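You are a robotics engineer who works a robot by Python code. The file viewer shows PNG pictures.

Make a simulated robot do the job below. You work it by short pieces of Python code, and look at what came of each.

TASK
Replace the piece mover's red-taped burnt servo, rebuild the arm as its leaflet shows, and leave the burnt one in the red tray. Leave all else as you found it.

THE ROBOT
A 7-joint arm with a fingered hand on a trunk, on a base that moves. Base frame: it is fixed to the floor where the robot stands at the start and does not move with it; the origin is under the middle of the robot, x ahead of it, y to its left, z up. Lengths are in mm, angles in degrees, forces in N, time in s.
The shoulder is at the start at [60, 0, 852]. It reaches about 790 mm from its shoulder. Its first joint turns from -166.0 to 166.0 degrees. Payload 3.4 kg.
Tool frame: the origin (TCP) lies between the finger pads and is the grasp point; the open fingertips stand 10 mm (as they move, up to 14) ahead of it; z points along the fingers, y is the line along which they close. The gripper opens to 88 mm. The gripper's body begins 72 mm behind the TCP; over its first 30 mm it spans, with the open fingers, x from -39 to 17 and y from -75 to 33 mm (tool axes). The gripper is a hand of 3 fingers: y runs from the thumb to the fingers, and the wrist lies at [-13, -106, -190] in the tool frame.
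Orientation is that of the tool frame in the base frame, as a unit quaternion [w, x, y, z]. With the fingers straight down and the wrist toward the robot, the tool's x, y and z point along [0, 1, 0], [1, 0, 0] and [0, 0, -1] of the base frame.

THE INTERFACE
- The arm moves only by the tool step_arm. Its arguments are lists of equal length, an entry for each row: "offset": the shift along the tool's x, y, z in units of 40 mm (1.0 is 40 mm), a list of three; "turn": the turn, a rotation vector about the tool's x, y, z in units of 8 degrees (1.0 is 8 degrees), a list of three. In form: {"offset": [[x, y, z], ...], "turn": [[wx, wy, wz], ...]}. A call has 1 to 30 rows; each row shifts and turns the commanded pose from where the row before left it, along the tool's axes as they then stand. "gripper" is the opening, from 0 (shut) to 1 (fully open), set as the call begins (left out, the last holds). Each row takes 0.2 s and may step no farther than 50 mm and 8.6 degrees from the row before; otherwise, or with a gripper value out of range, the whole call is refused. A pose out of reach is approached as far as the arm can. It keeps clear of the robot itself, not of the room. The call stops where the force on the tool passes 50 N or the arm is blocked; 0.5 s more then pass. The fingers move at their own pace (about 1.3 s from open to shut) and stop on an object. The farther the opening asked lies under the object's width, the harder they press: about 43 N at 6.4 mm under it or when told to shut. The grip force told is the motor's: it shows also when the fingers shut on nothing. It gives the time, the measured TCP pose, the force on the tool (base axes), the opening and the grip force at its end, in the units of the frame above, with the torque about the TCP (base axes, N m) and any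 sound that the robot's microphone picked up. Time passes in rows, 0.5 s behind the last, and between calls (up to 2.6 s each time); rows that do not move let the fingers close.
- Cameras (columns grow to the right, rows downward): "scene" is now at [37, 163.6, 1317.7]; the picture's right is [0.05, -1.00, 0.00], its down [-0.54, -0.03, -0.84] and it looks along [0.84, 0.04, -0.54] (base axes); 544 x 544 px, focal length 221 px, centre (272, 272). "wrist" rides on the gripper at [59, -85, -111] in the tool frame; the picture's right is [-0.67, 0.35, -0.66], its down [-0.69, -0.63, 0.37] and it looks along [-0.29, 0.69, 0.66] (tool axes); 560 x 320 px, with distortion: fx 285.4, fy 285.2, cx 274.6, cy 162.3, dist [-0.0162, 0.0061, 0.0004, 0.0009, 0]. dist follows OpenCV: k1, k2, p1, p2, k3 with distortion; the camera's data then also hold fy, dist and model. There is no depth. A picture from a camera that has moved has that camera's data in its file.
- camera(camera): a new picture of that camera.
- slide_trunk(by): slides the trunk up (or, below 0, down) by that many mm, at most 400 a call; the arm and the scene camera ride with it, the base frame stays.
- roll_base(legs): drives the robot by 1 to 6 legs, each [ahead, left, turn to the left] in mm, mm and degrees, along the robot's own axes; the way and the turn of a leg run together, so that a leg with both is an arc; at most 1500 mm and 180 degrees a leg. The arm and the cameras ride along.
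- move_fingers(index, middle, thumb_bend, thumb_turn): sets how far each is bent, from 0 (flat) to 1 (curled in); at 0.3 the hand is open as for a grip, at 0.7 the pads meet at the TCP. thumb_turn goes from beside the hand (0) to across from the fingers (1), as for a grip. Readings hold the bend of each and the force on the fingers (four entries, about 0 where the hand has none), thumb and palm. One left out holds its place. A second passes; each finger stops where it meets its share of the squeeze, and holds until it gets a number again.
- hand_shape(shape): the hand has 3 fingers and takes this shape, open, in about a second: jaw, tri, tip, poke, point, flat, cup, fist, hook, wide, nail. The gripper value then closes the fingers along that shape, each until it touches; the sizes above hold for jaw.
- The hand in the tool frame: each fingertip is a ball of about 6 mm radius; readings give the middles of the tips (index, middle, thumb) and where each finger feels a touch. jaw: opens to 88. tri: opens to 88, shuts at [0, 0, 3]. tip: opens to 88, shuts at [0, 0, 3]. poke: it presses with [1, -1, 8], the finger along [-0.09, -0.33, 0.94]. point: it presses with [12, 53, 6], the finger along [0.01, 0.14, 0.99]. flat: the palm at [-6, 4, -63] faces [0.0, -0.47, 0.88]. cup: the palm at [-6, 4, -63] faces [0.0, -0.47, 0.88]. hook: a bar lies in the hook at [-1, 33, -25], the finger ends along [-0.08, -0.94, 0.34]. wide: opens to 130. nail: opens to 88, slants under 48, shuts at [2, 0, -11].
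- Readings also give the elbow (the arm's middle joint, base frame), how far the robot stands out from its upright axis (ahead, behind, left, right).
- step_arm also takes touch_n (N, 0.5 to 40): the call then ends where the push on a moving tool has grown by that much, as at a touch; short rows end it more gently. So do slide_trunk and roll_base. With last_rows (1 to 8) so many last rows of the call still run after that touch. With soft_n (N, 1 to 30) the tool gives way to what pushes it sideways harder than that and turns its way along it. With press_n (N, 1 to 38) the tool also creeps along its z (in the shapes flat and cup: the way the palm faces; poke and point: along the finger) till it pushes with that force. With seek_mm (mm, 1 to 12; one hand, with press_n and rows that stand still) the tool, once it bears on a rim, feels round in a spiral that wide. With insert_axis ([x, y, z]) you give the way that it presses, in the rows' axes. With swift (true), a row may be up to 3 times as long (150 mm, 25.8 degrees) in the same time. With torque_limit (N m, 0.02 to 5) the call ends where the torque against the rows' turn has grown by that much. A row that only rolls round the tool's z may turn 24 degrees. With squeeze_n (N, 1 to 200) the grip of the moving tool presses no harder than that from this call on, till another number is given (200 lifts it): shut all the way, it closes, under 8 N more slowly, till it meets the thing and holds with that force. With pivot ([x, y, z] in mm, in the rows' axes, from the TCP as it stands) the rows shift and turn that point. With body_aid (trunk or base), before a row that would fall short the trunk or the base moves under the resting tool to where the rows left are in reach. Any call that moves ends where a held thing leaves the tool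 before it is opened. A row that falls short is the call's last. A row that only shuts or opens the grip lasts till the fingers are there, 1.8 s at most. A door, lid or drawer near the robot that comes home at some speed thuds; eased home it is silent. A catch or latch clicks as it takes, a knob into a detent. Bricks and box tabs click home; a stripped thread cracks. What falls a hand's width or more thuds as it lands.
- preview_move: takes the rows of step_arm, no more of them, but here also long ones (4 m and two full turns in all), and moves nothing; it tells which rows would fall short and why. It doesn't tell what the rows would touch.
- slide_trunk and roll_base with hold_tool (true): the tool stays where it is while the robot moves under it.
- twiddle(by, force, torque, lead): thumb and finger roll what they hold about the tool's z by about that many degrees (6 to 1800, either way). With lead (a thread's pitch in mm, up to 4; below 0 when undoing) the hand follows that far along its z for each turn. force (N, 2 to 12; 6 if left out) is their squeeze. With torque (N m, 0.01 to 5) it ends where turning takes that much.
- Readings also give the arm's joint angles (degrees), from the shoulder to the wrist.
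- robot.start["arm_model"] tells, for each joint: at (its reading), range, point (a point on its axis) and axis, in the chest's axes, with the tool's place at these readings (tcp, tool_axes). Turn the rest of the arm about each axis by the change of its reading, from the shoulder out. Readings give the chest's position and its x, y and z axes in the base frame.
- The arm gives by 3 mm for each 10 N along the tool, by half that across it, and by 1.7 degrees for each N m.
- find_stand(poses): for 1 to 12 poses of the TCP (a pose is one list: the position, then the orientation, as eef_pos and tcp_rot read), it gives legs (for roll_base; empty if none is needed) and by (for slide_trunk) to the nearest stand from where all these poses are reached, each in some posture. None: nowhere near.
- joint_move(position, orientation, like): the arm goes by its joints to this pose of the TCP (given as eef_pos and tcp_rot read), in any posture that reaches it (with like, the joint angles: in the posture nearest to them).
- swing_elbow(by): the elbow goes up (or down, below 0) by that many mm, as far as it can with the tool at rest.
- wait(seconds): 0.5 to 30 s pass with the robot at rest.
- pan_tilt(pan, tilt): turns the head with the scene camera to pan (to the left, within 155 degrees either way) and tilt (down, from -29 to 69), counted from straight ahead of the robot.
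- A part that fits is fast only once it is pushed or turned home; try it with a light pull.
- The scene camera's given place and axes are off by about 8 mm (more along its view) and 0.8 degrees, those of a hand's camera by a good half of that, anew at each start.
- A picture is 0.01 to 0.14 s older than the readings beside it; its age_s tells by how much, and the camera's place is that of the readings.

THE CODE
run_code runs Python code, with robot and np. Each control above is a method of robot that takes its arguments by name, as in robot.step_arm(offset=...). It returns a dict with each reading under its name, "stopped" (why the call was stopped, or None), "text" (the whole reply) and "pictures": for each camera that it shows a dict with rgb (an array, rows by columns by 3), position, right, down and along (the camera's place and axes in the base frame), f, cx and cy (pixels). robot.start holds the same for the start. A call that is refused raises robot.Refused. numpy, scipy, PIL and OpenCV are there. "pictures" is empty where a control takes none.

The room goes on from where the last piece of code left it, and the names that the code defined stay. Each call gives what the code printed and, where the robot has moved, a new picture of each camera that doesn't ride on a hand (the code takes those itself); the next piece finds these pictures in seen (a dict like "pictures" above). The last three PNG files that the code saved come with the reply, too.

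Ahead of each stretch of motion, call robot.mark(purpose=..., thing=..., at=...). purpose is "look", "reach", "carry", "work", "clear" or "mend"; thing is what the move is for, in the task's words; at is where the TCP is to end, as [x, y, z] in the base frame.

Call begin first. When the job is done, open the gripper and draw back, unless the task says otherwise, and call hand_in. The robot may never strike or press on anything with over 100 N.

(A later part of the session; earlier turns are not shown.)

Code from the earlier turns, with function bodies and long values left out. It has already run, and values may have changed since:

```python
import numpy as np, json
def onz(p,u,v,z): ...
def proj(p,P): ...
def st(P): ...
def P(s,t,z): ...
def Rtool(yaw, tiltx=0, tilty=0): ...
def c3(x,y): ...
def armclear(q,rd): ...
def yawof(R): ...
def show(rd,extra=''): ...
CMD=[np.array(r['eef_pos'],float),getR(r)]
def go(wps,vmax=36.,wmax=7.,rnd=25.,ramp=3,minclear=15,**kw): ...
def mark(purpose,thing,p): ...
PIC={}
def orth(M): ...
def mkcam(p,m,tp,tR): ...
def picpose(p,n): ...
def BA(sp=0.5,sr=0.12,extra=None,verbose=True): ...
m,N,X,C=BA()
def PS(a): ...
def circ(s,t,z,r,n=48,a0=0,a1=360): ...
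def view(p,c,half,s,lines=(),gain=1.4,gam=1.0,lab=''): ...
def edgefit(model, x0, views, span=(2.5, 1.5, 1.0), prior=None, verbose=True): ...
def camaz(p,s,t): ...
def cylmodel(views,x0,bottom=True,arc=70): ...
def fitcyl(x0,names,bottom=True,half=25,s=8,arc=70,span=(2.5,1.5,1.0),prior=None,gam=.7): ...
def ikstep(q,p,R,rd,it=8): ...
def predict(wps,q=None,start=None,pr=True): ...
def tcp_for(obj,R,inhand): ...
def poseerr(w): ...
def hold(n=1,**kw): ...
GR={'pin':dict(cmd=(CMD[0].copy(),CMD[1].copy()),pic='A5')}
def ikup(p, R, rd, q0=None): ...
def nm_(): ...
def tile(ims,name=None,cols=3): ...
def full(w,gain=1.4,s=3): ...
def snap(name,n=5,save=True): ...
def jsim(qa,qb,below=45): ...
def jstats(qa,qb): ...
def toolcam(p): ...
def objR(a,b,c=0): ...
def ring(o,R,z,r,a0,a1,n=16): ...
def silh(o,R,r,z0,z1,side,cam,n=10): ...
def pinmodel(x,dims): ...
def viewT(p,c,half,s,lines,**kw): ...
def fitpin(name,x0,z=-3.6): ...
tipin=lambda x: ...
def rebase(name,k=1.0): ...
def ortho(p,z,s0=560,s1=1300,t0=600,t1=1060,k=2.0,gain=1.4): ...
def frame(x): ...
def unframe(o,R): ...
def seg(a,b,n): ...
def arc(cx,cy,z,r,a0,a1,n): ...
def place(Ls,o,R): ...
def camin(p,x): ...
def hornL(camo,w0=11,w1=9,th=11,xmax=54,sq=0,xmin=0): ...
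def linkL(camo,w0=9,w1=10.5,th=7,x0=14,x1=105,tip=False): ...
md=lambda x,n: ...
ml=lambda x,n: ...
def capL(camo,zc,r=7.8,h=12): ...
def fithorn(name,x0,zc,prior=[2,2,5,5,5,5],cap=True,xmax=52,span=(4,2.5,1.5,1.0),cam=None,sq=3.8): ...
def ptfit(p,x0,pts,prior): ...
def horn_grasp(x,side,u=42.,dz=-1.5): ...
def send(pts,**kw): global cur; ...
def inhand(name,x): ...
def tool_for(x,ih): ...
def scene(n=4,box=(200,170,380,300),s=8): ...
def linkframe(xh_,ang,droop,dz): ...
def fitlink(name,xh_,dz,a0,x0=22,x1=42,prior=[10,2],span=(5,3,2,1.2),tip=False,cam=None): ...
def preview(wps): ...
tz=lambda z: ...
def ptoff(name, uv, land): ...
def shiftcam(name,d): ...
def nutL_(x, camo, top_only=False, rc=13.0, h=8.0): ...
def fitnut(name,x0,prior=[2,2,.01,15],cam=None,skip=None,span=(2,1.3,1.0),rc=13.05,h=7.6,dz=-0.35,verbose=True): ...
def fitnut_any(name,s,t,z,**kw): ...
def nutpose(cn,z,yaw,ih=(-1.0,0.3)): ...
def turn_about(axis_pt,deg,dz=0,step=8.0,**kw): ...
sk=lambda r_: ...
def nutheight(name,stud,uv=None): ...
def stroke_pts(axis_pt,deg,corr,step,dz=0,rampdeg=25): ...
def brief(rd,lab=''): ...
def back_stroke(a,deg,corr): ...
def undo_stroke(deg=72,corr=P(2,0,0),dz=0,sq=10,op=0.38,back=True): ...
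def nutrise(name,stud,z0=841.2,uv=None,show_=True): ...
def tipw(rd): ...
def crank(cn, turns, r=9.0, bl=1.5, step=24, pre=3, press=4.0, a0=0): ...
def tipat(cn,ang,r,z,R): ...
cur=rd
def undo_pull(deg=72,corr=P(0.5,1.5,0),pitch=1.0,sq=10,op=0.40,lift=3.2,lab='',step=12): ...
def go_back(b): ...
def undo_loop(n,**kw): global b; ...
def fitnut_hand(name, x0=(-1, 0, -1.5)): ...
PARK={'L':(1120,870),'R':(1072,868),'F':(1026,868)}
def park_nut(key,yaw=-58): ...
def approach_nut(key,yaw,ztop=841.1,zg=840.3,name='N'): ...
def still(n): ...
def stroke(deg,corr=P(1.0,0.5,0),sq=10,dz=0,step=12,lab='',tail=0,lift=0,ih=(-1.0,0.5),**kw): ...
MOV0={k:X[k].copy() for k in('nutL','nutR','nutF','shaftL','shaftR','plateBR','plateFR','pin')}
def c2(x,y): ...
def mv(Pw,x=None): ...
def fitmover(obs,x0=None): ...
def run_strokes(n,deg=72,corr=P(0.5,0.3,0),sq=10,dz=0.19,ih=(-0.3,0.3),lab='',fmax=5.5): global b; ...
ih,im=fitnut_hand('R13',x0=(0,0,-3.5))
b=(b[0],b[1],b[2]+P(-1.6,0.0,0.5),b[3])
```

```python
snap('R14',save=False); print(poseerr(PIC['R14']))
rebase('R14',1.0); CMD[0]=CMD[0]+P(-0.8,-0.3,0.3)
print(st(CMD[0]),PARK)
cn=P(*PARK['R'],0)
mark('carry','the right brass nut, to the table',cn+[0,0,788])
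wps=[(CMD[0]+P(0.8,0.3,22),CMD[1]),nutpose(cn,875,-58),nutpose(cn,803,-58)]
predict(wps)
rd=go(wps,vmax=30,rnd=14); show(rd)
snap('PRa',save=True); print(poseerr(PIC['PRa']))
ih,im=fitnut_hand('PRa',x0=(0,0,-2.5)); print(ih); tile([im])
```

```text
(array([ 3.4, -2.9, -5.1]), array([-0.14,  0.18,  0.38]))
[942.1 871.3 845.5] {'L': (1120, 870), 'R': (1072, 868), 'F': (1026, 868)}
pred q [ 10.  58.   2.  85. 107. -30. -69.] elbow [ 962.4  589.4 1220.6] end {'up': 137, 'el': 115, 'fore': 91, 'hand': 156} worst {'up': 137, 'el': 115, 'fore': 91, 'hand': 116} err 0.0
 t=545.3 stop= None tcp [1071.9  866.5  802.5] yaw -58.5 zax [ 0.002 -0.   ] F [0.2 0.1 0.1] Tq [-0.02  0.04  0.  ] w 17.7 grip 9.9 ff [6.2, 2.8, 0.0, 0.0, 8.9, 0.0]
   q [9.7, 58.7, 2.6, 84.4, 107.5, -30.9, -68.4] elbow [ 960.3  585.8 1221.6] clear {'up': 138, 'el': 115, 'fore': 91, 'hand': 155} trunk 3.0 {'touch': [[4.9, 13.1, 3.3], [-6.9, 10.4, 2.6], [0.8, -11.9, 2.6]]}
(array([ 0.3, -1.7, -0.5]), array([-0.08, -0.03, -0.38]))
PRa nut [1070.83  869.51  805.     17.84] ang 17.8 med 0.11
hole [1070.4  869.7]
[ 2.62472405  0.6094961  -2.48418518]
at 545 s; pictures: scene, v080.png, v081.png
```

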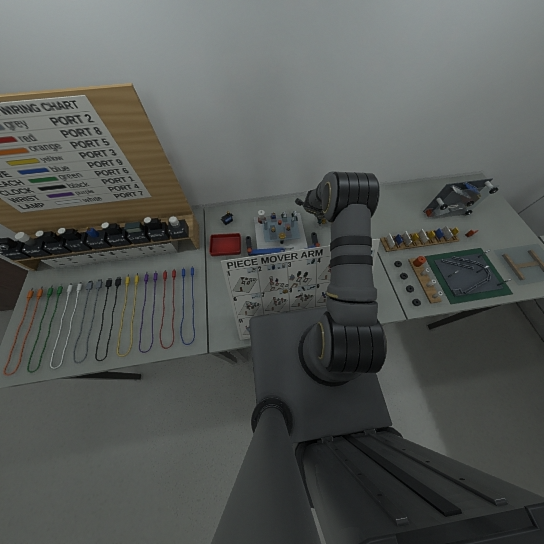

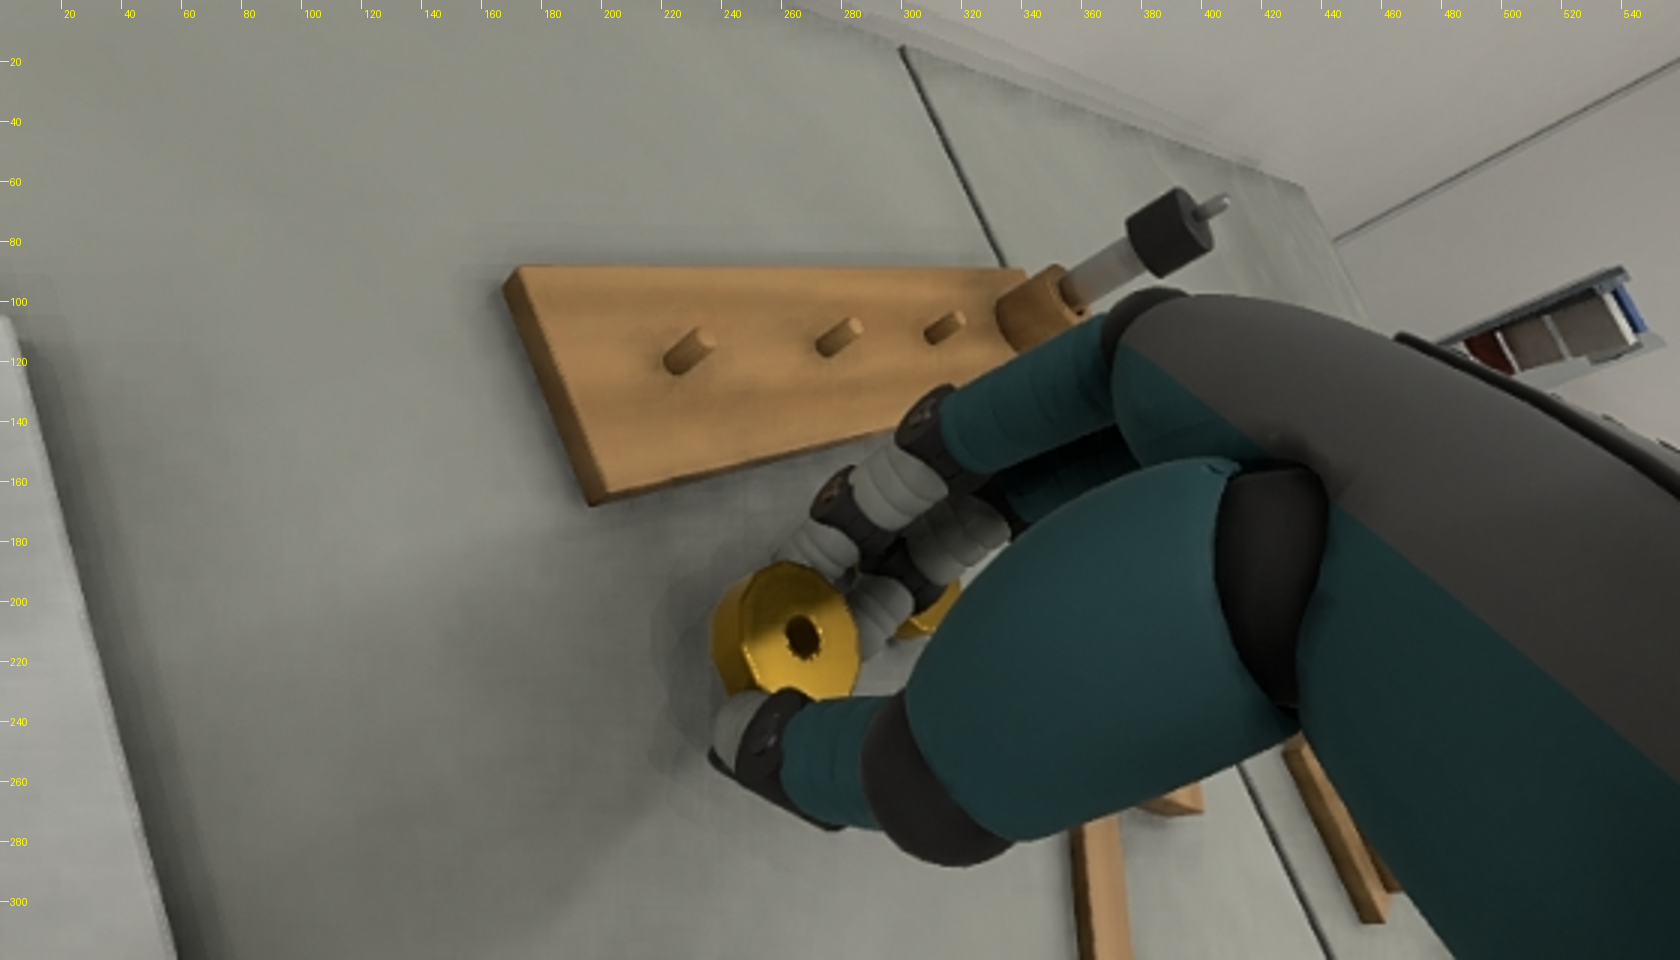

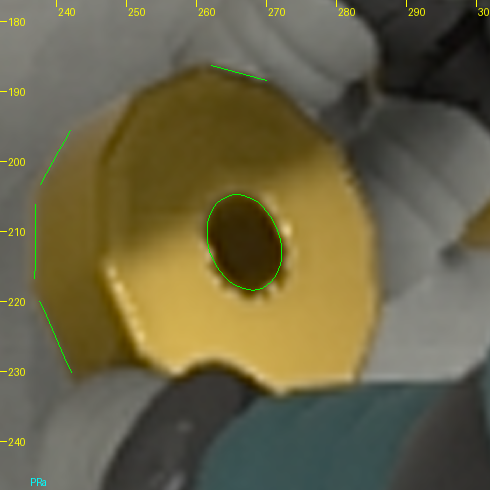

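```python
rd=go([nutpose(cn,786,-58)],vmax=3,ramp=1,touch_n=3); show(rd)
mark('clear','the right brass nut',CMD[0]+[0,0,60])
rd=hold(1,gripper=0.42)
w=snap('PR',save=False)
x,Ls=fitnut_any('PR',1070.7,869.5,788.4,prior=[3,3,.01,15],span=(5,3,2,1.2)); GR['nutR']=x
tile([view(C['PR'],(262,218),50,6,Ls,gam=.7)])
cF=mv(MOV0['nutF']); print(st(cF)); cF[2]=0
for y in(-110,-100,-90,-40,-30,-20,-10):
    print(y,end=' '); predict([nutpose(cF,900,-60),nutpose(cF,840.5,y)])
```

```text
t=547.2 stop= stopped in row 7: the force on the tool changed by as much as was asked; the commanded pose now lies on the row's line, as far along as the tool got tcp [1070.9  868.   790.3] yaw -58.4 zax [0.    0.002] F [0.9 0.5 1.6] Tq [ 0.02 -0.02  0.04] w 18.0 grip 9.6 ff [7.5, 2.9, 0.0, 0.0, 9.7, 0.0]
   q [9.3, 60.9, 2.1, 83.1, 106.4, -30.3, -66.8] elbow [ 962.1  590.1 1212.1] clear {'up': 131, 'el': 106, 'fore': 86, 'hand': 158} trunk 2.0 {'touch': [[4.7, 13.0, 3.6], [-7.5, 10.2, 3.2], [0.8, -12.1, 3.1]]}
PR nut [1073.99  872.08  788.4    22.94] ang 22.9 med 0.33
[885.6 797.2 843.5]
-110 pred q [-10.  60.  11.  74. 141. -76. -33.] elbow [ 874.8  589.6 1216.7] end {'up': 134, 'el': 111, 'fore': 108, 'hand': 171} worst {'up': 133, 'el': 108, 'fore': 87, 'hand': 91} err 0.0
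-100 pred q [-10.  57.  11.  80. 136. -71. -37.] elbow [ 874.3  583.4 1229.9] end {'up': 144, 'el': 124, 'fore': 104, 'hand': 152} worst {'up': 133, 'el': 108, 'fore': 87, 'hand': 91} err 0.0
-90 pred q [-11.  54.  11.  86. 130. -65. -41.] elbow [ 874.7  576.9 1242.5] end {'up': 152, 'el': 137, 'fore': 98, 'hand': 134} worst {'up': 133, 'el': 108, 'fore': 87, 'hand': 91} err 0.0
-40 pred q [-10.  41.   6. 112.  94. -33. -49.] elbow [ 886.4  545.  1289.8] end {'up': 180, 'el': 189, 'fore': 52, 'hand': 57} worst {'up': 133, 'el': 108, 'fore': 52, 'hand': 57} err 0.0
-30 pred q [ -9.  39.   5. 115.  81. -27. -46.] elbow [ 891.   540.8 1295.2] end {'up': 183, 'el': 195, 'fore': 46, 'hand': 48} worst {'up': 133, 'el': 108, 'fore': 46, 'hand': 48} err 0.0
-20 pred q [ -6.  38.   5. 118.  65. -22. -41.] elbow [ 901.2  538.7 1298.7] end {'up': 185, 'el': 199, 'fore': 41, 'hand': 42} worst {'up': 133, 'el': 108, 'fore': 41, 'hand': 42} err 0.0
-10 pred q [  1.  38.  10. 119.  48. -19. -37.] elbow [ 921.7  538.6 1299.9] end {'up': 185, 'el': 200, 'fore': 39, 'hand': 39} worst {'up': 133, 'el': 108, 'fore': 39, 'hand': 39} err 0.0
at 550 s; pictures: scene, v082.png
```

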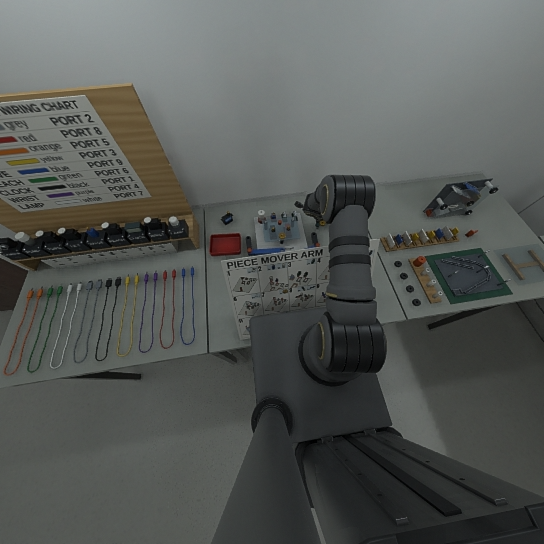

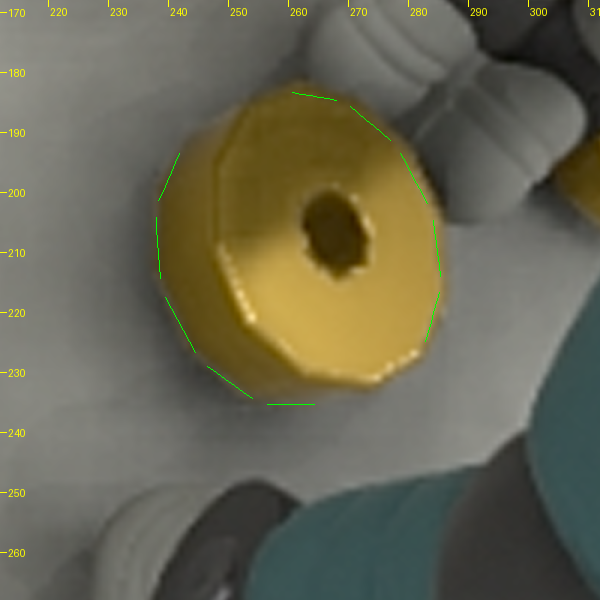

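```python
w=snap('PR',save=False); ims=[]
for z in(788.4,791,793):
    g=st(onz(C['PR'],268,207,z))
    x,Ls=fitnut_any('PR',g[0],g[1],z,prior=[3,3,.01,15],span=(3,2,1.2))
    ims.append(view(C['PR'],(262,210),35,7,Ls+[circ(x[0],x[1],z,3.3)],gam=.7))
tile(ims); print(st(C['PR']['tp']),cur['fingertips'],cur['finger forces'])
```

```text
PR nut [1074.42  872.63  788.4    19.89] ang 19.9 med 0.35
PR nut [1072.12  872.6   791.    -11.3 ] ang 18.7 med 0.23
PR nut [1070.31  872.66  793.     -9.56] ang 20.4 med 0.25
[1069.6  867.8  790.1] [[5.3, 25.2, 3.4], [-9.4, 24.0, 3.0], [-0.2, -26.1, 2.8]] [0.0, 0.8, 0.0, 0.0, 0.1, 0.0]
at 550 s; pictures: v083.png
```

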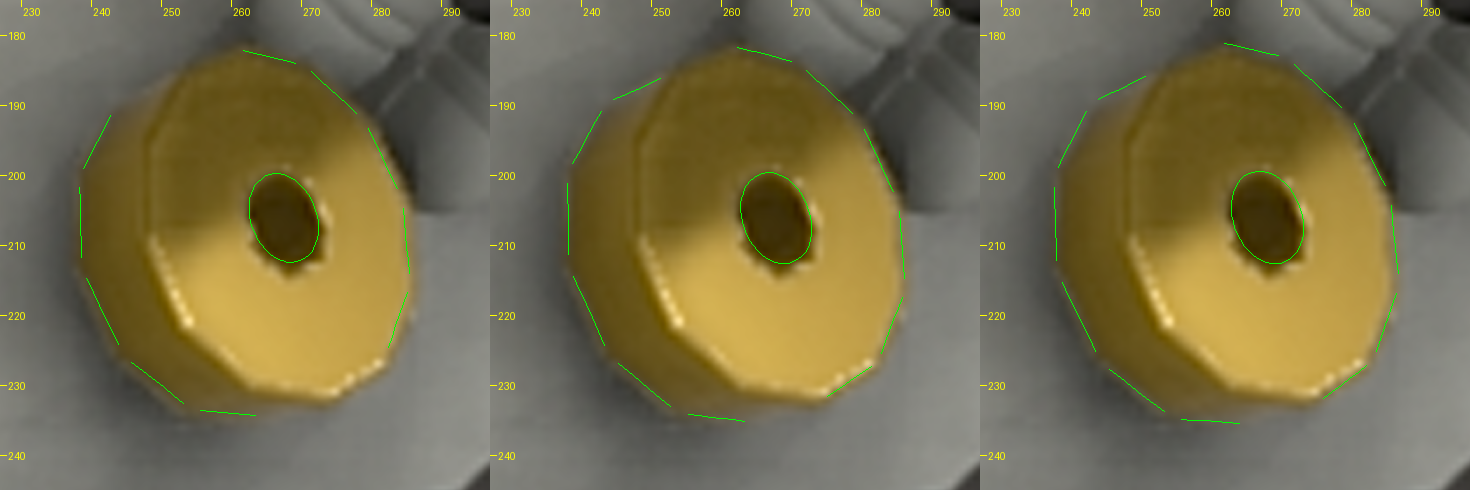

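```python
GR['nutR']=np.array([1073.8,872.6,788.6,19.5])
rebase('PR',0.8)
yF=-112
mark('reach','the front brass nut',nutpose(cF,840.3,yF)[0])
wps=[(CMD[0]+P(-1,-0.6,25),CMD[1]),(P(1050,855,880),Rtool(-66)),nutpose(cF,890,yF),nutpose(cF,857,yF)]
predict(wps)
rd=go(wps,vmax=32,rnd=18,gripper=0.44); show(rd)
snap('Fa'); x,Ls=fitnut_any('Fa',*st(cF)[:2],841.1,prior=[3,3,.01,15],span=(4,2.5,1.2)); print(poseerr(PIC['Fa']))
tile([view(C['Fa'],x[:3],50,6,Ls,gam=.7)])
```

```text
pred q [ -9.  58.  12.  74. 141. -79. -33.] elbow [ 878.3  587.1 1223.9] end {'up': 139, 'el': 118, 'fore': 116, 'hand': 173} worst {'up': 133, 'el': 109, 'fore': 87, 'hand': 148} err 0.0
 t=553.3 stop= None tcp [884.8 797.2 855.8] yaw -112.2 zax [-0.002  0.001] F [-0.4  0.1 -0.2] Tq [-0.01 -0.01  0.  ] w 39.0 grip 0.1 ff [0.0, 0.0, 0.0, 0.0, 0.0, 0.0]
   q [-8.8, 58.2, 12.2, 73.9, 141.1, -78.9, -32.4] elbow [ 879.1  591.1 1223.1] clear {'up': 139, 'el': 118, 'fore': 116, 'hand': 173} trunk 2.0 {}
Fa nut [885.35 796.63 841.1   11.85] ang 11.8 med 0.09
(array([-0. , -1.2, -1.5]), array([ 0.1 , -0.08, -0.22]))
at 553 s; pictures: scene, v084.png, v085.png
```

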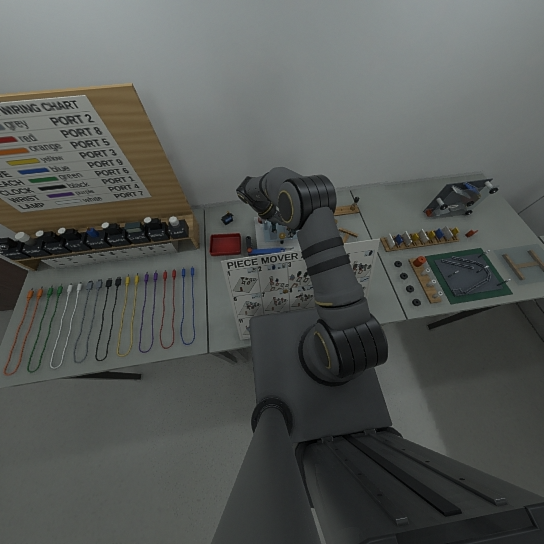

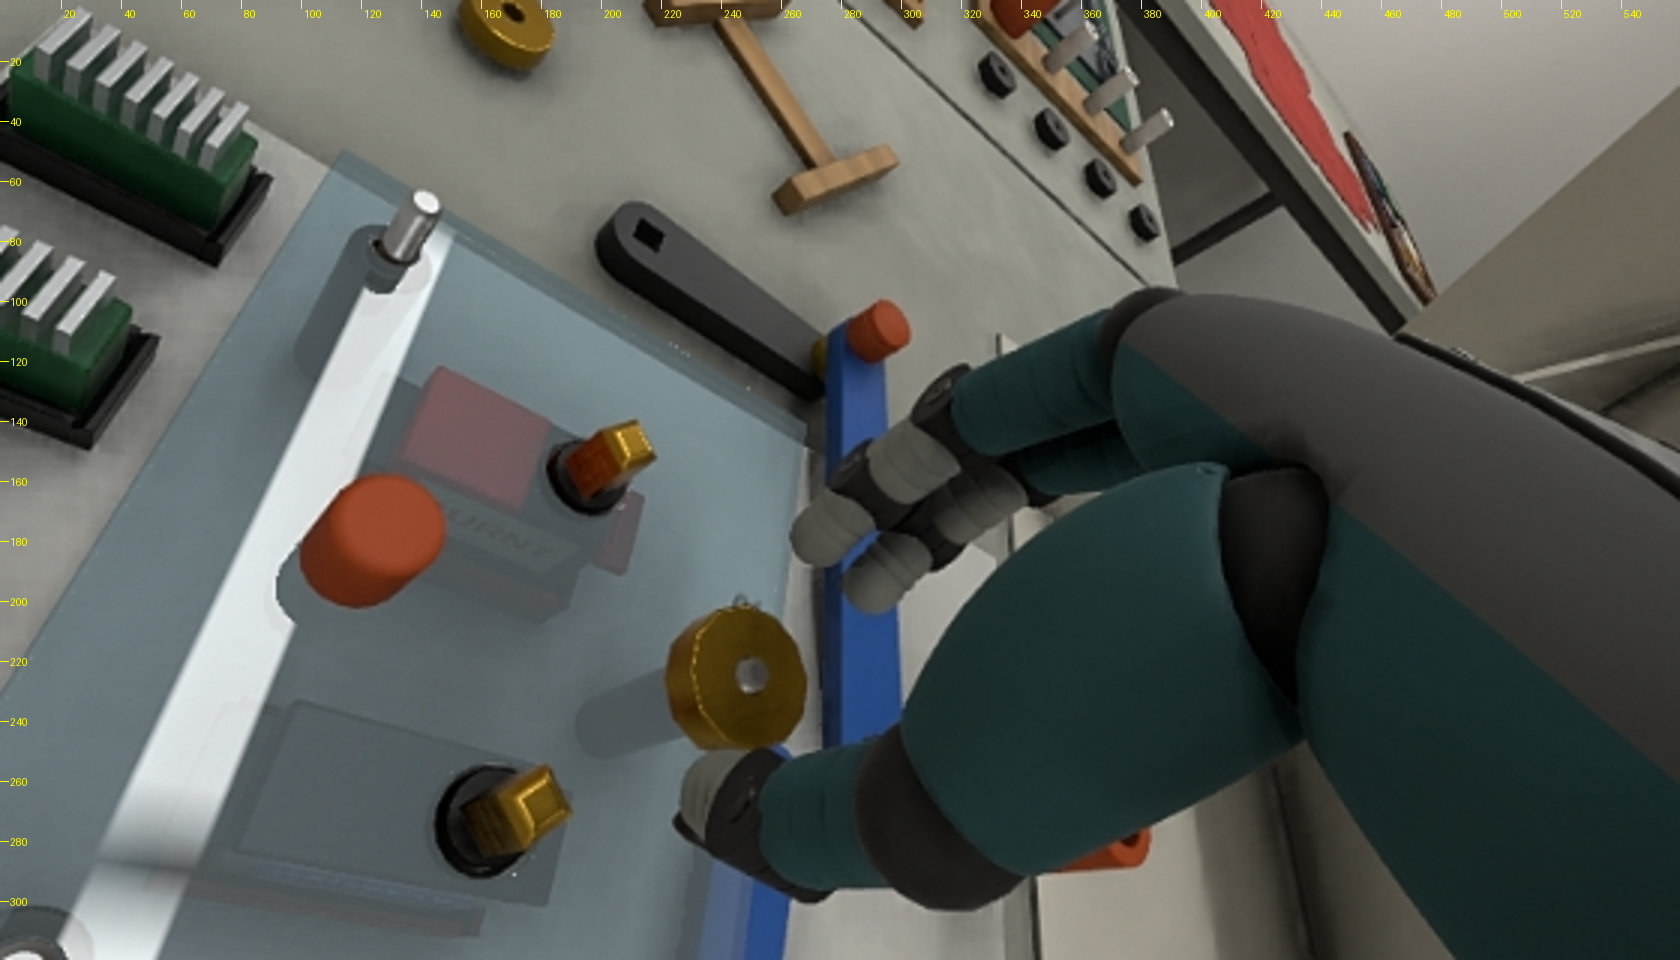

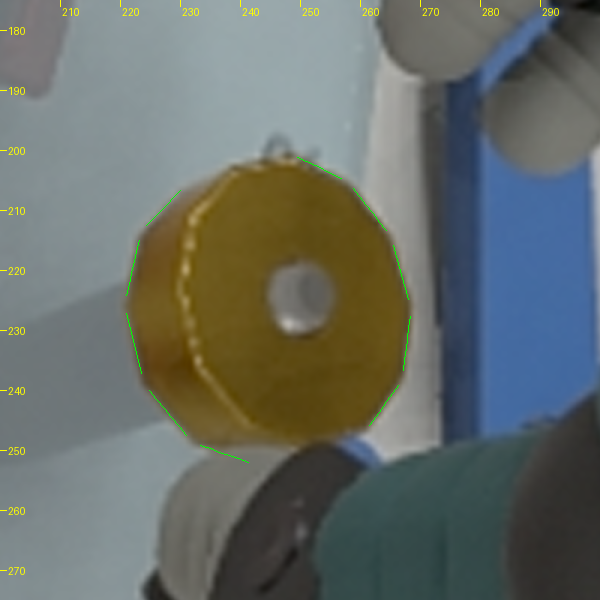

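```python
fitmover([('Fa','nutR',c3(425,203)),('Fa','shaftR',c3(633,441)),('Fa','shaftL',c3(541,797)),('Fa','nutF',c3(753,676)),('Fa','knob',c3(387,525))])
cF=P(885.4,796.7,0); rebase('Fa',0.9)
rd=go([nutpose(cF,840.0,yF,ih=(0.5,0.3))],vmax=4,ramp=1,touch_n=3); brief(rd)
snap('Fb',save=False); x,Ls=fitnut_any('Fb',*st(cF)[:2],841.1,prior=[3,3,.01,15],span=(4,2.5,1.2))
ih=C['Fb']['tR'].T@(P(*x[:3])-C['Fb']['tp']); print('nut in hand',ih.round(1),poseerr(PIC['Fb']))
tile([view(C['Fb'],(262,218),50,6,Ls,gam=.7)])
```

```text
mover [ 3.05 -2.88 -1.3 ] res [-1.2 -0.7  0.1 -0.3 -1.7  2.9  1.2 -1.   2.4 -1.8]
 t=554.8 None [882.8 796.5 841.9] yaw -112 F [-0.1  0.  -0.6] Tz 0.0 w 39.0 tips [[5.0, 25.0, 3.0], [-9.0, 26.0, 3.0], [-0.0, -27.0, 2.0]] q [-9.0, 60.0, 12.0, 73.0, 141.0, -78.0, -32.0]
Fb nut [885.38 796.15 841.1   13.65] ang 13.7 med 0.21
nut in hand [-0.4  1.7  1.1] (array([-1. ,  0.8,  2.2]), array([ 0.05,  0.01, -0.18]))
at 555 s; pictures: scene, v086.png
```

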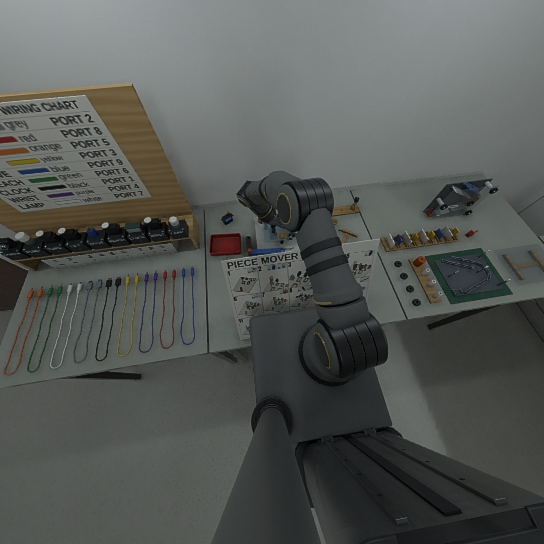

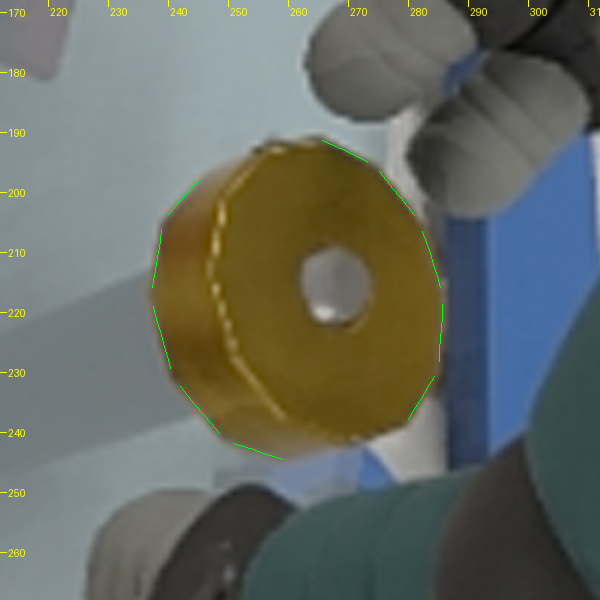

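```python
tg=CMD[0]+CMD[1]@np.array([-0.3,0.7,1.6])
mark('work','the front brass nut (unscrew)',tg)
rd=send([(tg,CMD[1].copy())],gripper=0.0,squeeze_n=13) if False else send([(tg,CMD[1].copy())])
rd=hold(1,gripper=0.0,squeeze_n=13); brief(rd)
a=CMD[0]+CMD[1]@np.array([0.4,0.3,0])
rd=send(stroke_pts(a,42,P(0.3,0.6,0),7,0.05,rampdeg=40),touch_n=6); brief(rd); print(rd['finger forces'],rd['torque'])
snap('Fc',save=False); x,Ls=fitnut_any('Fc',*st(cF)[:2],841.1,prior=[3,3,.01,15],span=(3,2,1.2),skip=sk)
ih=C['Fc']['tR'].T@(P(*x[:3])-C['Fc']['tp']); print('nut in hand',ih.round(1),poseerr(PIC['Fc']))
tile([view(C['Fc'],(262,218),50,6,Ls,gam=.7)])
```

```text
t=556.4 None [884.5 797.1 840.6] yaw -112 F [ 0.5 -2.5 10.9] Tz -0.1 w 16.5 tips [[5.0, 14.0, 4.0], [-9.0, 13.0, 4.0], [0.0, -16.0, 3.0]] q [-9.0, 60.0, 12.0, 73.0, 141.0, -78.0, -32.0]
 t=557.1 stopped in row 1: the force on the tool changed by as much as was asked; the commanded pose now lies on the row's line, as far along as the tool got [884.1 797.2 840.7] yaw -112 F [0.8 0.6 0. ] Tz 0.01 w 9.5 tips [[6.0, 11.0, 4.0], [-9.0, 8.0, 4.0], [-0.0, -13.0, 3.0]] q [-9.0, 60.0, 12.0, 73.0, 140.0, -78.0, -32.0]
[9.5, 6.0, 0.1, 0.0, 12.7, 0.0] [-0.02, 0.01, 0.01]
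Fc nut [885.03 796.48 841.1   28.59] ang 28.6 med 0.11
nut in hand [-0.4  0.6  0.2] (array([-0.7,  1.4,  2.9]), array([-0.  , -0.11, -0.13]))
at 557 s; pictures: scene, v087.png
```

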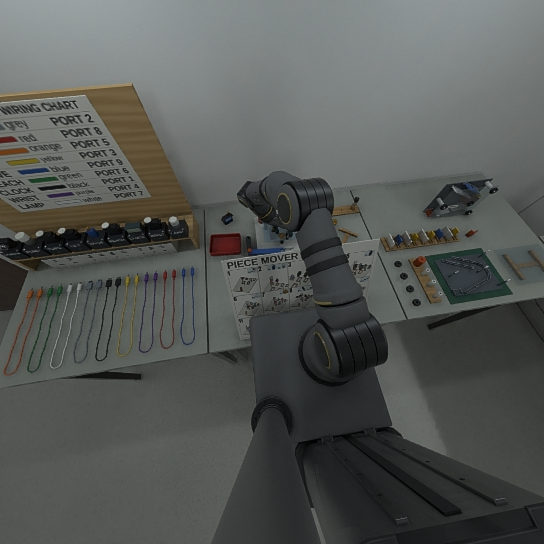

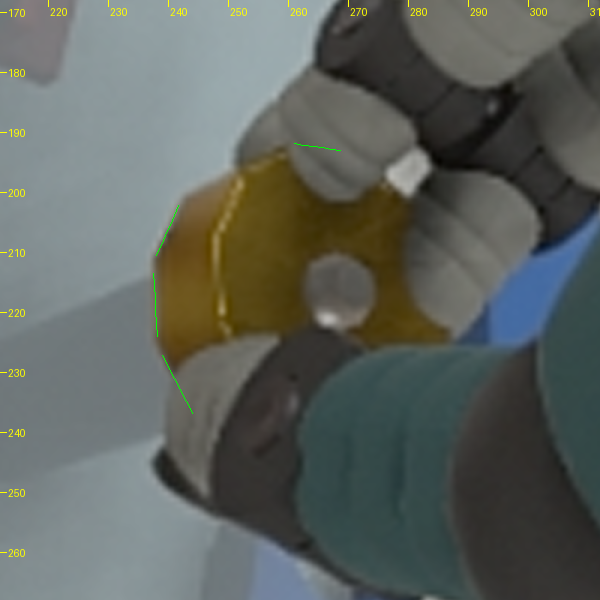

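```python
a=CMD[0]+CMD[1]@np.array([-0.4,0.5,0])
rd=send(stroke_pts(a,42,P(0.3,0.6,0),7,0.05,rampdeg=40),touch_n=6); brief(rd); print(rd['finger forces'],rd['torque'],rd.get('touch'))
snap('Fd',save=False); x,Ls=fitnut_any('Fd',*st(cF)[:2],841.1,prior=[3,3,.01,15],span=(3,2,1.2),skip=sk)
ih=C['Fd']['tR'].T@(P(*x[:3])-C['Fd']['tp']); print('nut in hand',ih.round(1),poseerr(PIC['Fd']))
tile([view(C[k],(262,218),50,6,[],gam=.7) for k in('Fc','Fd')])
```

```text
t=558.3 stopped in row 4: the force on the tool changed by as much as was asked; the commanded pose now lies on the row's line, as far along as the tool got [885.  798.4 840.5] yaw -103 F [-0.2  1.8  1.3] Tz 0.02 w 8.7 tips [[6.0, 10.0, 3.0], [-10.0, 10.0, 2.0], [0.0, -12.0, 2.0]] q [-9.0, 58.0, 13.0, 79.0, 135.0, -73.0, -35.0]
[8.9, 5.7, 0.0, 0.0, 12.6, 0.0] [0.01, 0.01, 0.02] [[6.5, 8.5, 3.0], [-8.7, 8.7, 2.9], [0.4, -12.8, 3.1]]
Fd nut [884.72 797.13 841.1   12.3 ] ang 12.3 med 0.14
nut in hand [-1.1 -0.5 -0.7] (array([-0.2, -0.4,  1.5]), array([ -0.03,  -0.16, -18.87]))
at 558 s; pictures: scene, v088.png
```

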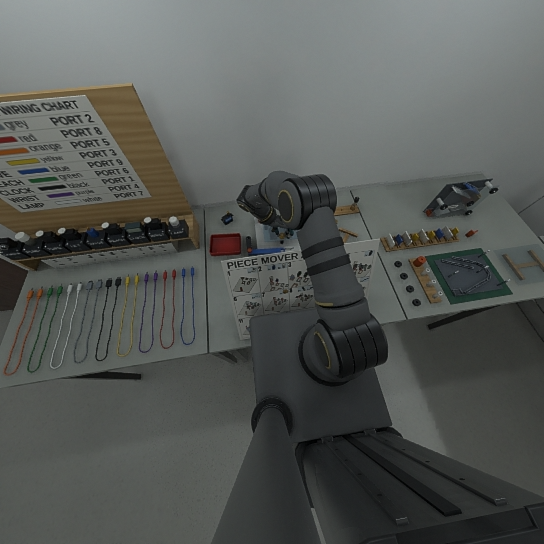

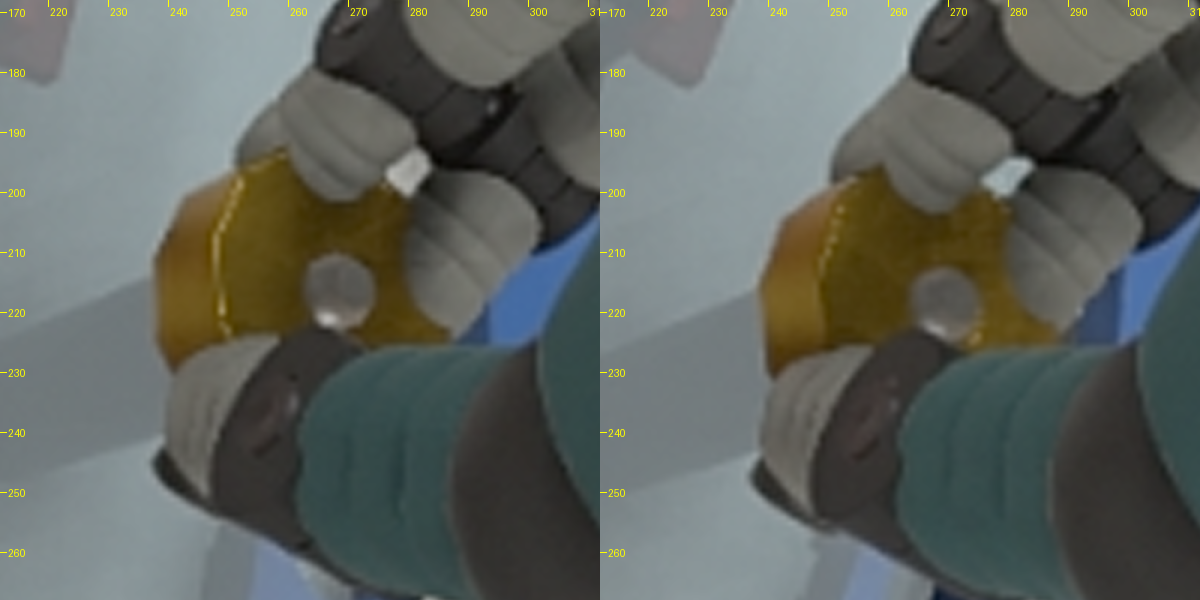

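```python
CMD[1]=Rtool(yawof(C['Fd']['tR'])); print(yawof(CMD[1]))
y0=yawof(CMD[1]); a=CMD[0]+CMD[1]@np.array([-0.6,0.2,0])
b=(a,-112-y0,P(0,-0.3,-0.9),0.40)
rd=go_back(b); brief(rd)
snap('Fe',save=False); x,Ls=fitnut_any('Fe',*st(cF)[:2],841.1,prior=[3,3,.01,15],span=(3,2,1.2))
ih=C['Fe']['tR'].T@(P(*x[:3])-C['Fe']['tp']); print('nut in hand',ih.round(1),poseerr(PIC['Fe']))
tile([view(C[k],(262,218),50,6,Ls,gam=.7) for k in('Fe',)])
```

```text
-102.86959802483318
 t=560.4 None [885.7 796.2 839.9] yaw -112 F [ 0.4 -0.1  1.1] Tz 0.01 w 34.1 tips [[5.0, 24.0, 4.0], [-8.0, 24.0, 3.0], [-0.0, -24.0, 3.0]] q [-8.0, 60.0, 13.0, 73.0, 140.0, -78.0, -31.0]
Fe nut [885.03 796.47 841.1   11.28] ang 11.3 med 0.14
nut in hand [-0.3 -0.4 -1.1] (array([-0.2, -1.7,  2. ]), array([-0.1 , -0.11, -0.02]))
at 560 s; pictures: scene, v089.png
```

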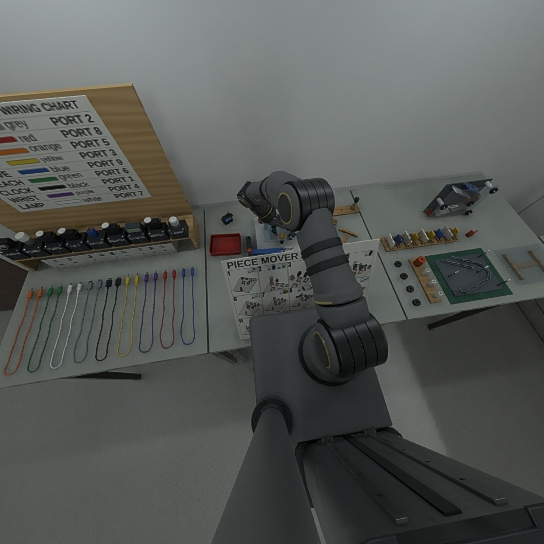

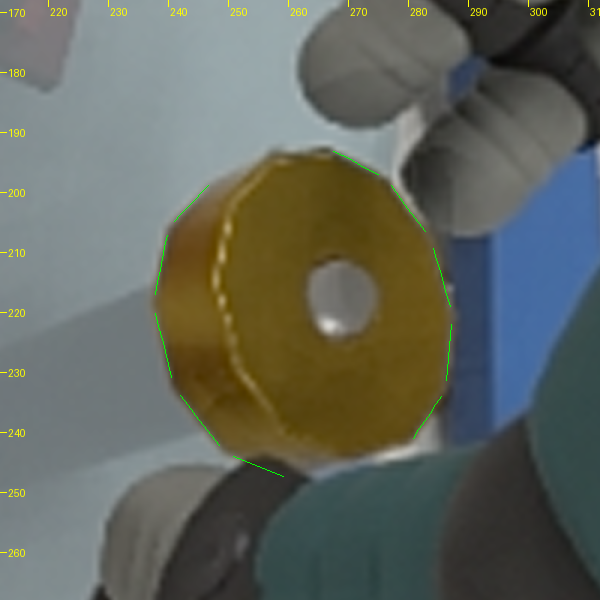

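```python
rd=hold(1,gripper=0.0,squeeze_n=10); brief(rd)
a=CMD[0]+CMD[1]@np.array([-0.3,-0.2,0])
rd=send(stroke_pts(a,40,P(0.2,0.5,0),8,0.1,rampdeg=40)); brief(rd); print(rd['finger forces'],rd['torque'],rd.get('touch'))
snap('Ff',save=False); x,Ls=fitnut_any('Ff',*st(cF)[:2],841.1,prior=[3,3,.01,15],span=(3,2,1.2),skip=sk)
ih=C['Ff']['tR'].T@(P(*x[:3])-C['Ff']['tp']); print('nut in hand',ih.round(1),poseerr(PIC['Ff']))
tile([view(C[k],(262,218),50,6,[],gam=.7) for k in('Fe','Ff')])
```

```text
t=562.1 None [885.4 795.8 840.1] yaw -112 F [-0.2 -2.   5.6] Tz -0.01 w 12.6 tips [[5.0, 13.0, 4.0], [-9.0, 10.0, 4.0], [-1.0, -15.0, 3.0]] q [-8.0, 61.0, 13.0, 73.0, 140.0, -78.0, -31.0]
 t=563.6 None [884.3 798.8 839.7] yaw -72 F [-0.2 -1.3  4.5] Tz 0.01 w 10.6 tips [[5.0, 12.0, 4.0], [-10.0, 9.0, 4.0], [-0.0, -13.0, 2.0]] q [-8.0, 49.0, 13.0, 97.0, 118.0, -55.0, -45.0]
[6.1, 5.4, 0.1, 0.0, 10.1, 0.0] [0.01, 0.03, 0.01] [[5.2, 11.9, 4.8], [-9.1, 8.8, 4.5], [-0.8, -13.0, 3.2]]
Ff nut [885.13 796.93 841.1    3.56] ang 3.6 med 0.08
nut in hand [-1.2 -0.1 -0.7] (array([-1. , -0.8,  2.3]), array([ 0.23,  0.03, -0.21]))
at 564 s; pictures: scene, v090.png
```

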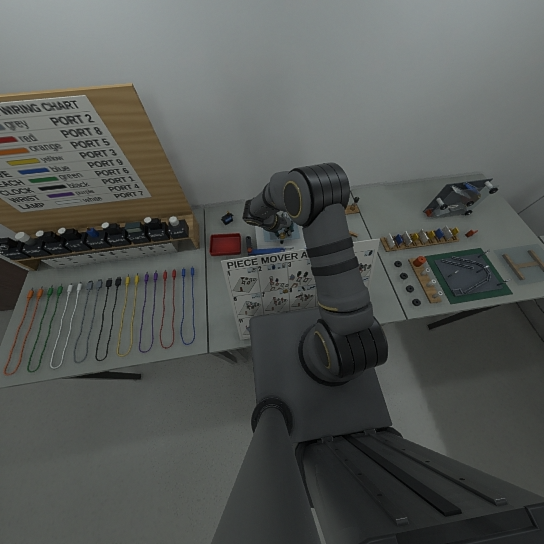

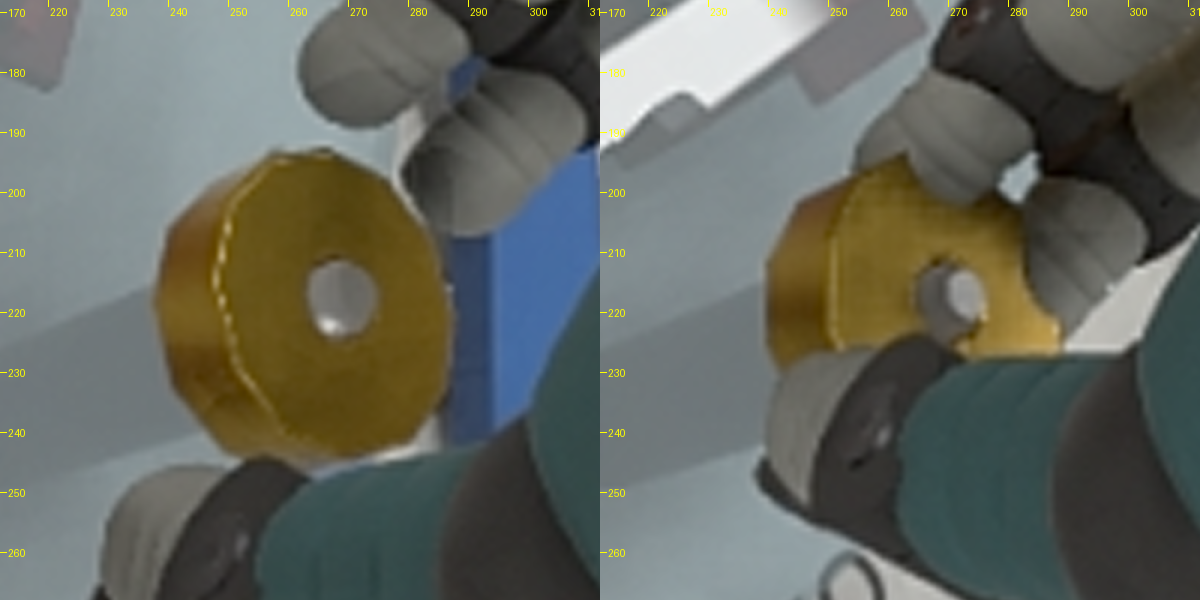

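```python
a=CMD[0]+CMD[1]@np.array([-0.6,0,0])
rd=send(stroke_pts(a,44,P(0.2,0.3,0),11,0.1,rampdeg=44)); brief(rd); print(armclear(rd['joint angles'],rd))
b=(a+P(0.2,0.3,0.1),-84,P(-0.4,-0.8,0),0.40)
run_strokes(3,deg=84,dz=0.23,lab='F',corr=P(0.4,0.8,0),fmax=6.5)
```

```text
t=565.1 None [884.4 798.5 839.8] yaw -28 F [-0.8 -1.3  2.6] Tz -0.08 w 10.0 tips [[6.0, 11.0, 3.0], [-10.0, 8.0, 3.0], [4.0, -13.0, 3.0]] q [-8.0, 39.0, 5.0, 116.0, 78.0, -26.0, -44.0]
{'up': 183, 'el': 195, 'fore': 44, 'hand': 46}
F0 cl107 t=576  [887.2 797.3 840.6] F [-0.6 -1.7  3.5] Tz -0.04 tips x [ 5. -9.  0.] J6 -25.4 J3 3.9
F1 cl108 t=582  [885.3 798.4 840.8] F [-1.5  2.   4.2] Tz -0.1 tips x [ 6. -9.  2.] J6 -24.7 J3 3.0
F2 cl108 t=588  [884.6 796.9 840.7] F [-1.6  0.3  3.6] Tz -0.05 tips x [  4. -10.   0.] J6 -24.2 J3 2.0
at 589 s; pictures: scene, v091.png
```

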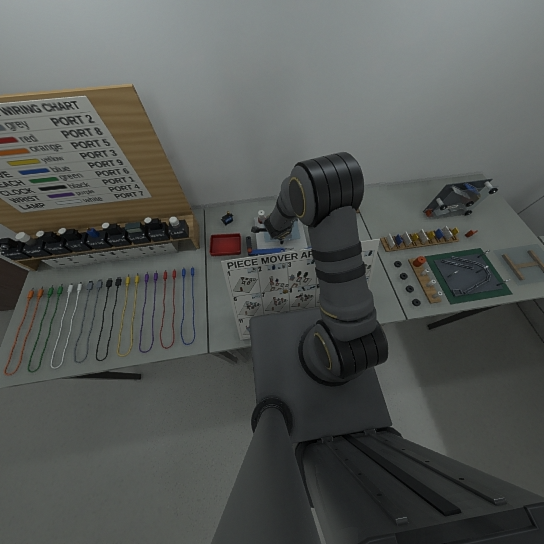

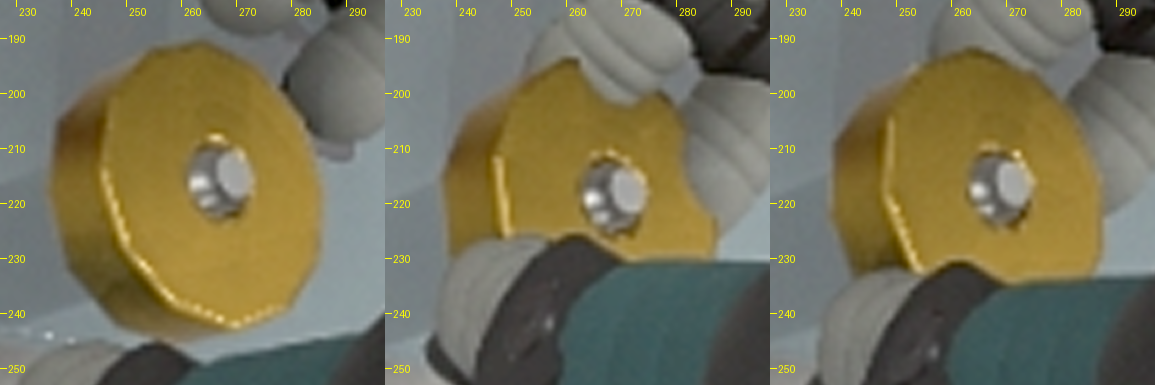

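```python
def run_strokes(n,deg=72,corr=P(0.5,0.3,0),sq=10,dz=0.19,ih=(-0.3,0.3),lab='',fmax=5.5):
    global b
    ks=[]
    for i in range(n):
        rd=go_back(b); cl=armclear(rd['joint angles'],rd)
        if min(cl.values())<25: print('clear',cl); b=None; break
        rd,mf,b=stroke(deg,corr=corr,sq=sq,dz=dz,ih=ih,lab=lab+str(i)); cl=armclear(rd['joint angles'],rd); print('     w',rd['gripper_width'],'clear',min(cl.values()))
        snap('H%d'%i,n=1,save=False); ks.append('H%d'%i)
        if rd['stopped'] or np.hypot(*mf[:2])>fmax or abs(rd['fingertips'][2][0])>6 or rd['gripper_width']>23 or min(cl.values())<28: print('halt'); break
    tile([viewT(PIC[k],(262,218),35,5.5,[],gam=.7) for k in ks[-8:]],cols=4)
b=(b[0],b[1],b[2]+P(0,0,0.6),b[3])
run_strokes(6,deg=84,dz=0.3,lab='F',corr=P(0.4,0.8,0),fmax=6.5)
```

```text
F0 t=595  [884.7 796.8 841. ] F [-5.   2.5  0. ] Tz -0.04 tips x [ 5. -9.  2.] J6 -23.8 J3 1.5
     w 21.3 clear 44
F1 t=602  [890.5 797.6 839.3] F [ 7.9 -2.4  3.1] Tz -0.09 tips x [ 5. -8. -1.] J6 -23.9 J3 0.5
     w 12.0 clear 45
halt
at 601 s; pictures: scene, v092.png
```

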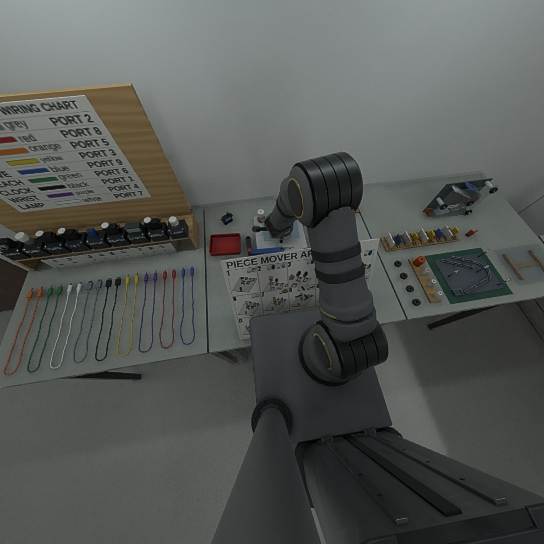

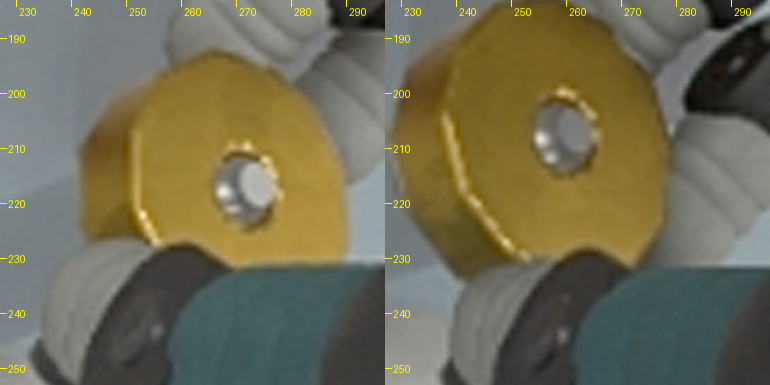

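```python
rd=hold(1,gripper=0.40); brief(rd)
snap('Fg'); print(poseerr(PIC['Fg']),st(CMD[0]))
g=st(onz(C['Fg'],258,208,841.8)); x,Ls=fitnut_any('Fg',g[0],g[1],841.8,prior=[3,3,.01,15],span=(4,2,1.2))
ih=C['Fg']['tR'].T@(P(*x[:3])-C['Fg']['tp']); print('nut in hand',ih.round(1))
tile([view(C['Fg'],(262,218),50,6,Ls,gam=.7)])
for k in('shaftL','shaftR','knob','nutL','nutR','nutF','micro'): print(k,(proj(C['Fg'],mv(MOV0[k]))[0]*3+1.5).round())
```

```text
t=605.2 None [892.2 796.1 839.6] yaw -28 F [ 0.5 -0.4  0.7] Tz -0.02 w 36.1 tips [[5.0, 23.0, 3.0], [-9.0, 23.0, 3.0], [-0.0, -24.0, 2.0]] q [-12.0, 38.0, 0.0, 116.0, 78.0, -24.0, -44.0]
(array([ 6.4, -3.3,  0.7]), array([-0.05, -0.4 , -0.18])) [886.2 798.7 840.1]
Fg nut [885.31 799.79 841.8    2.08] ang 2.1 med 0.11
nut in hand [ 8.4  0.5 -1. ]
shaftL [649. 370.]
shaftR [914. 496.]
knob [801. 312.]
nutL [536. 109.]
nutR [967. 375.]
nutF [781. 629.]
micro [702. 110.]
at 605 s; pictures: scene, v093.png, v094.png
```

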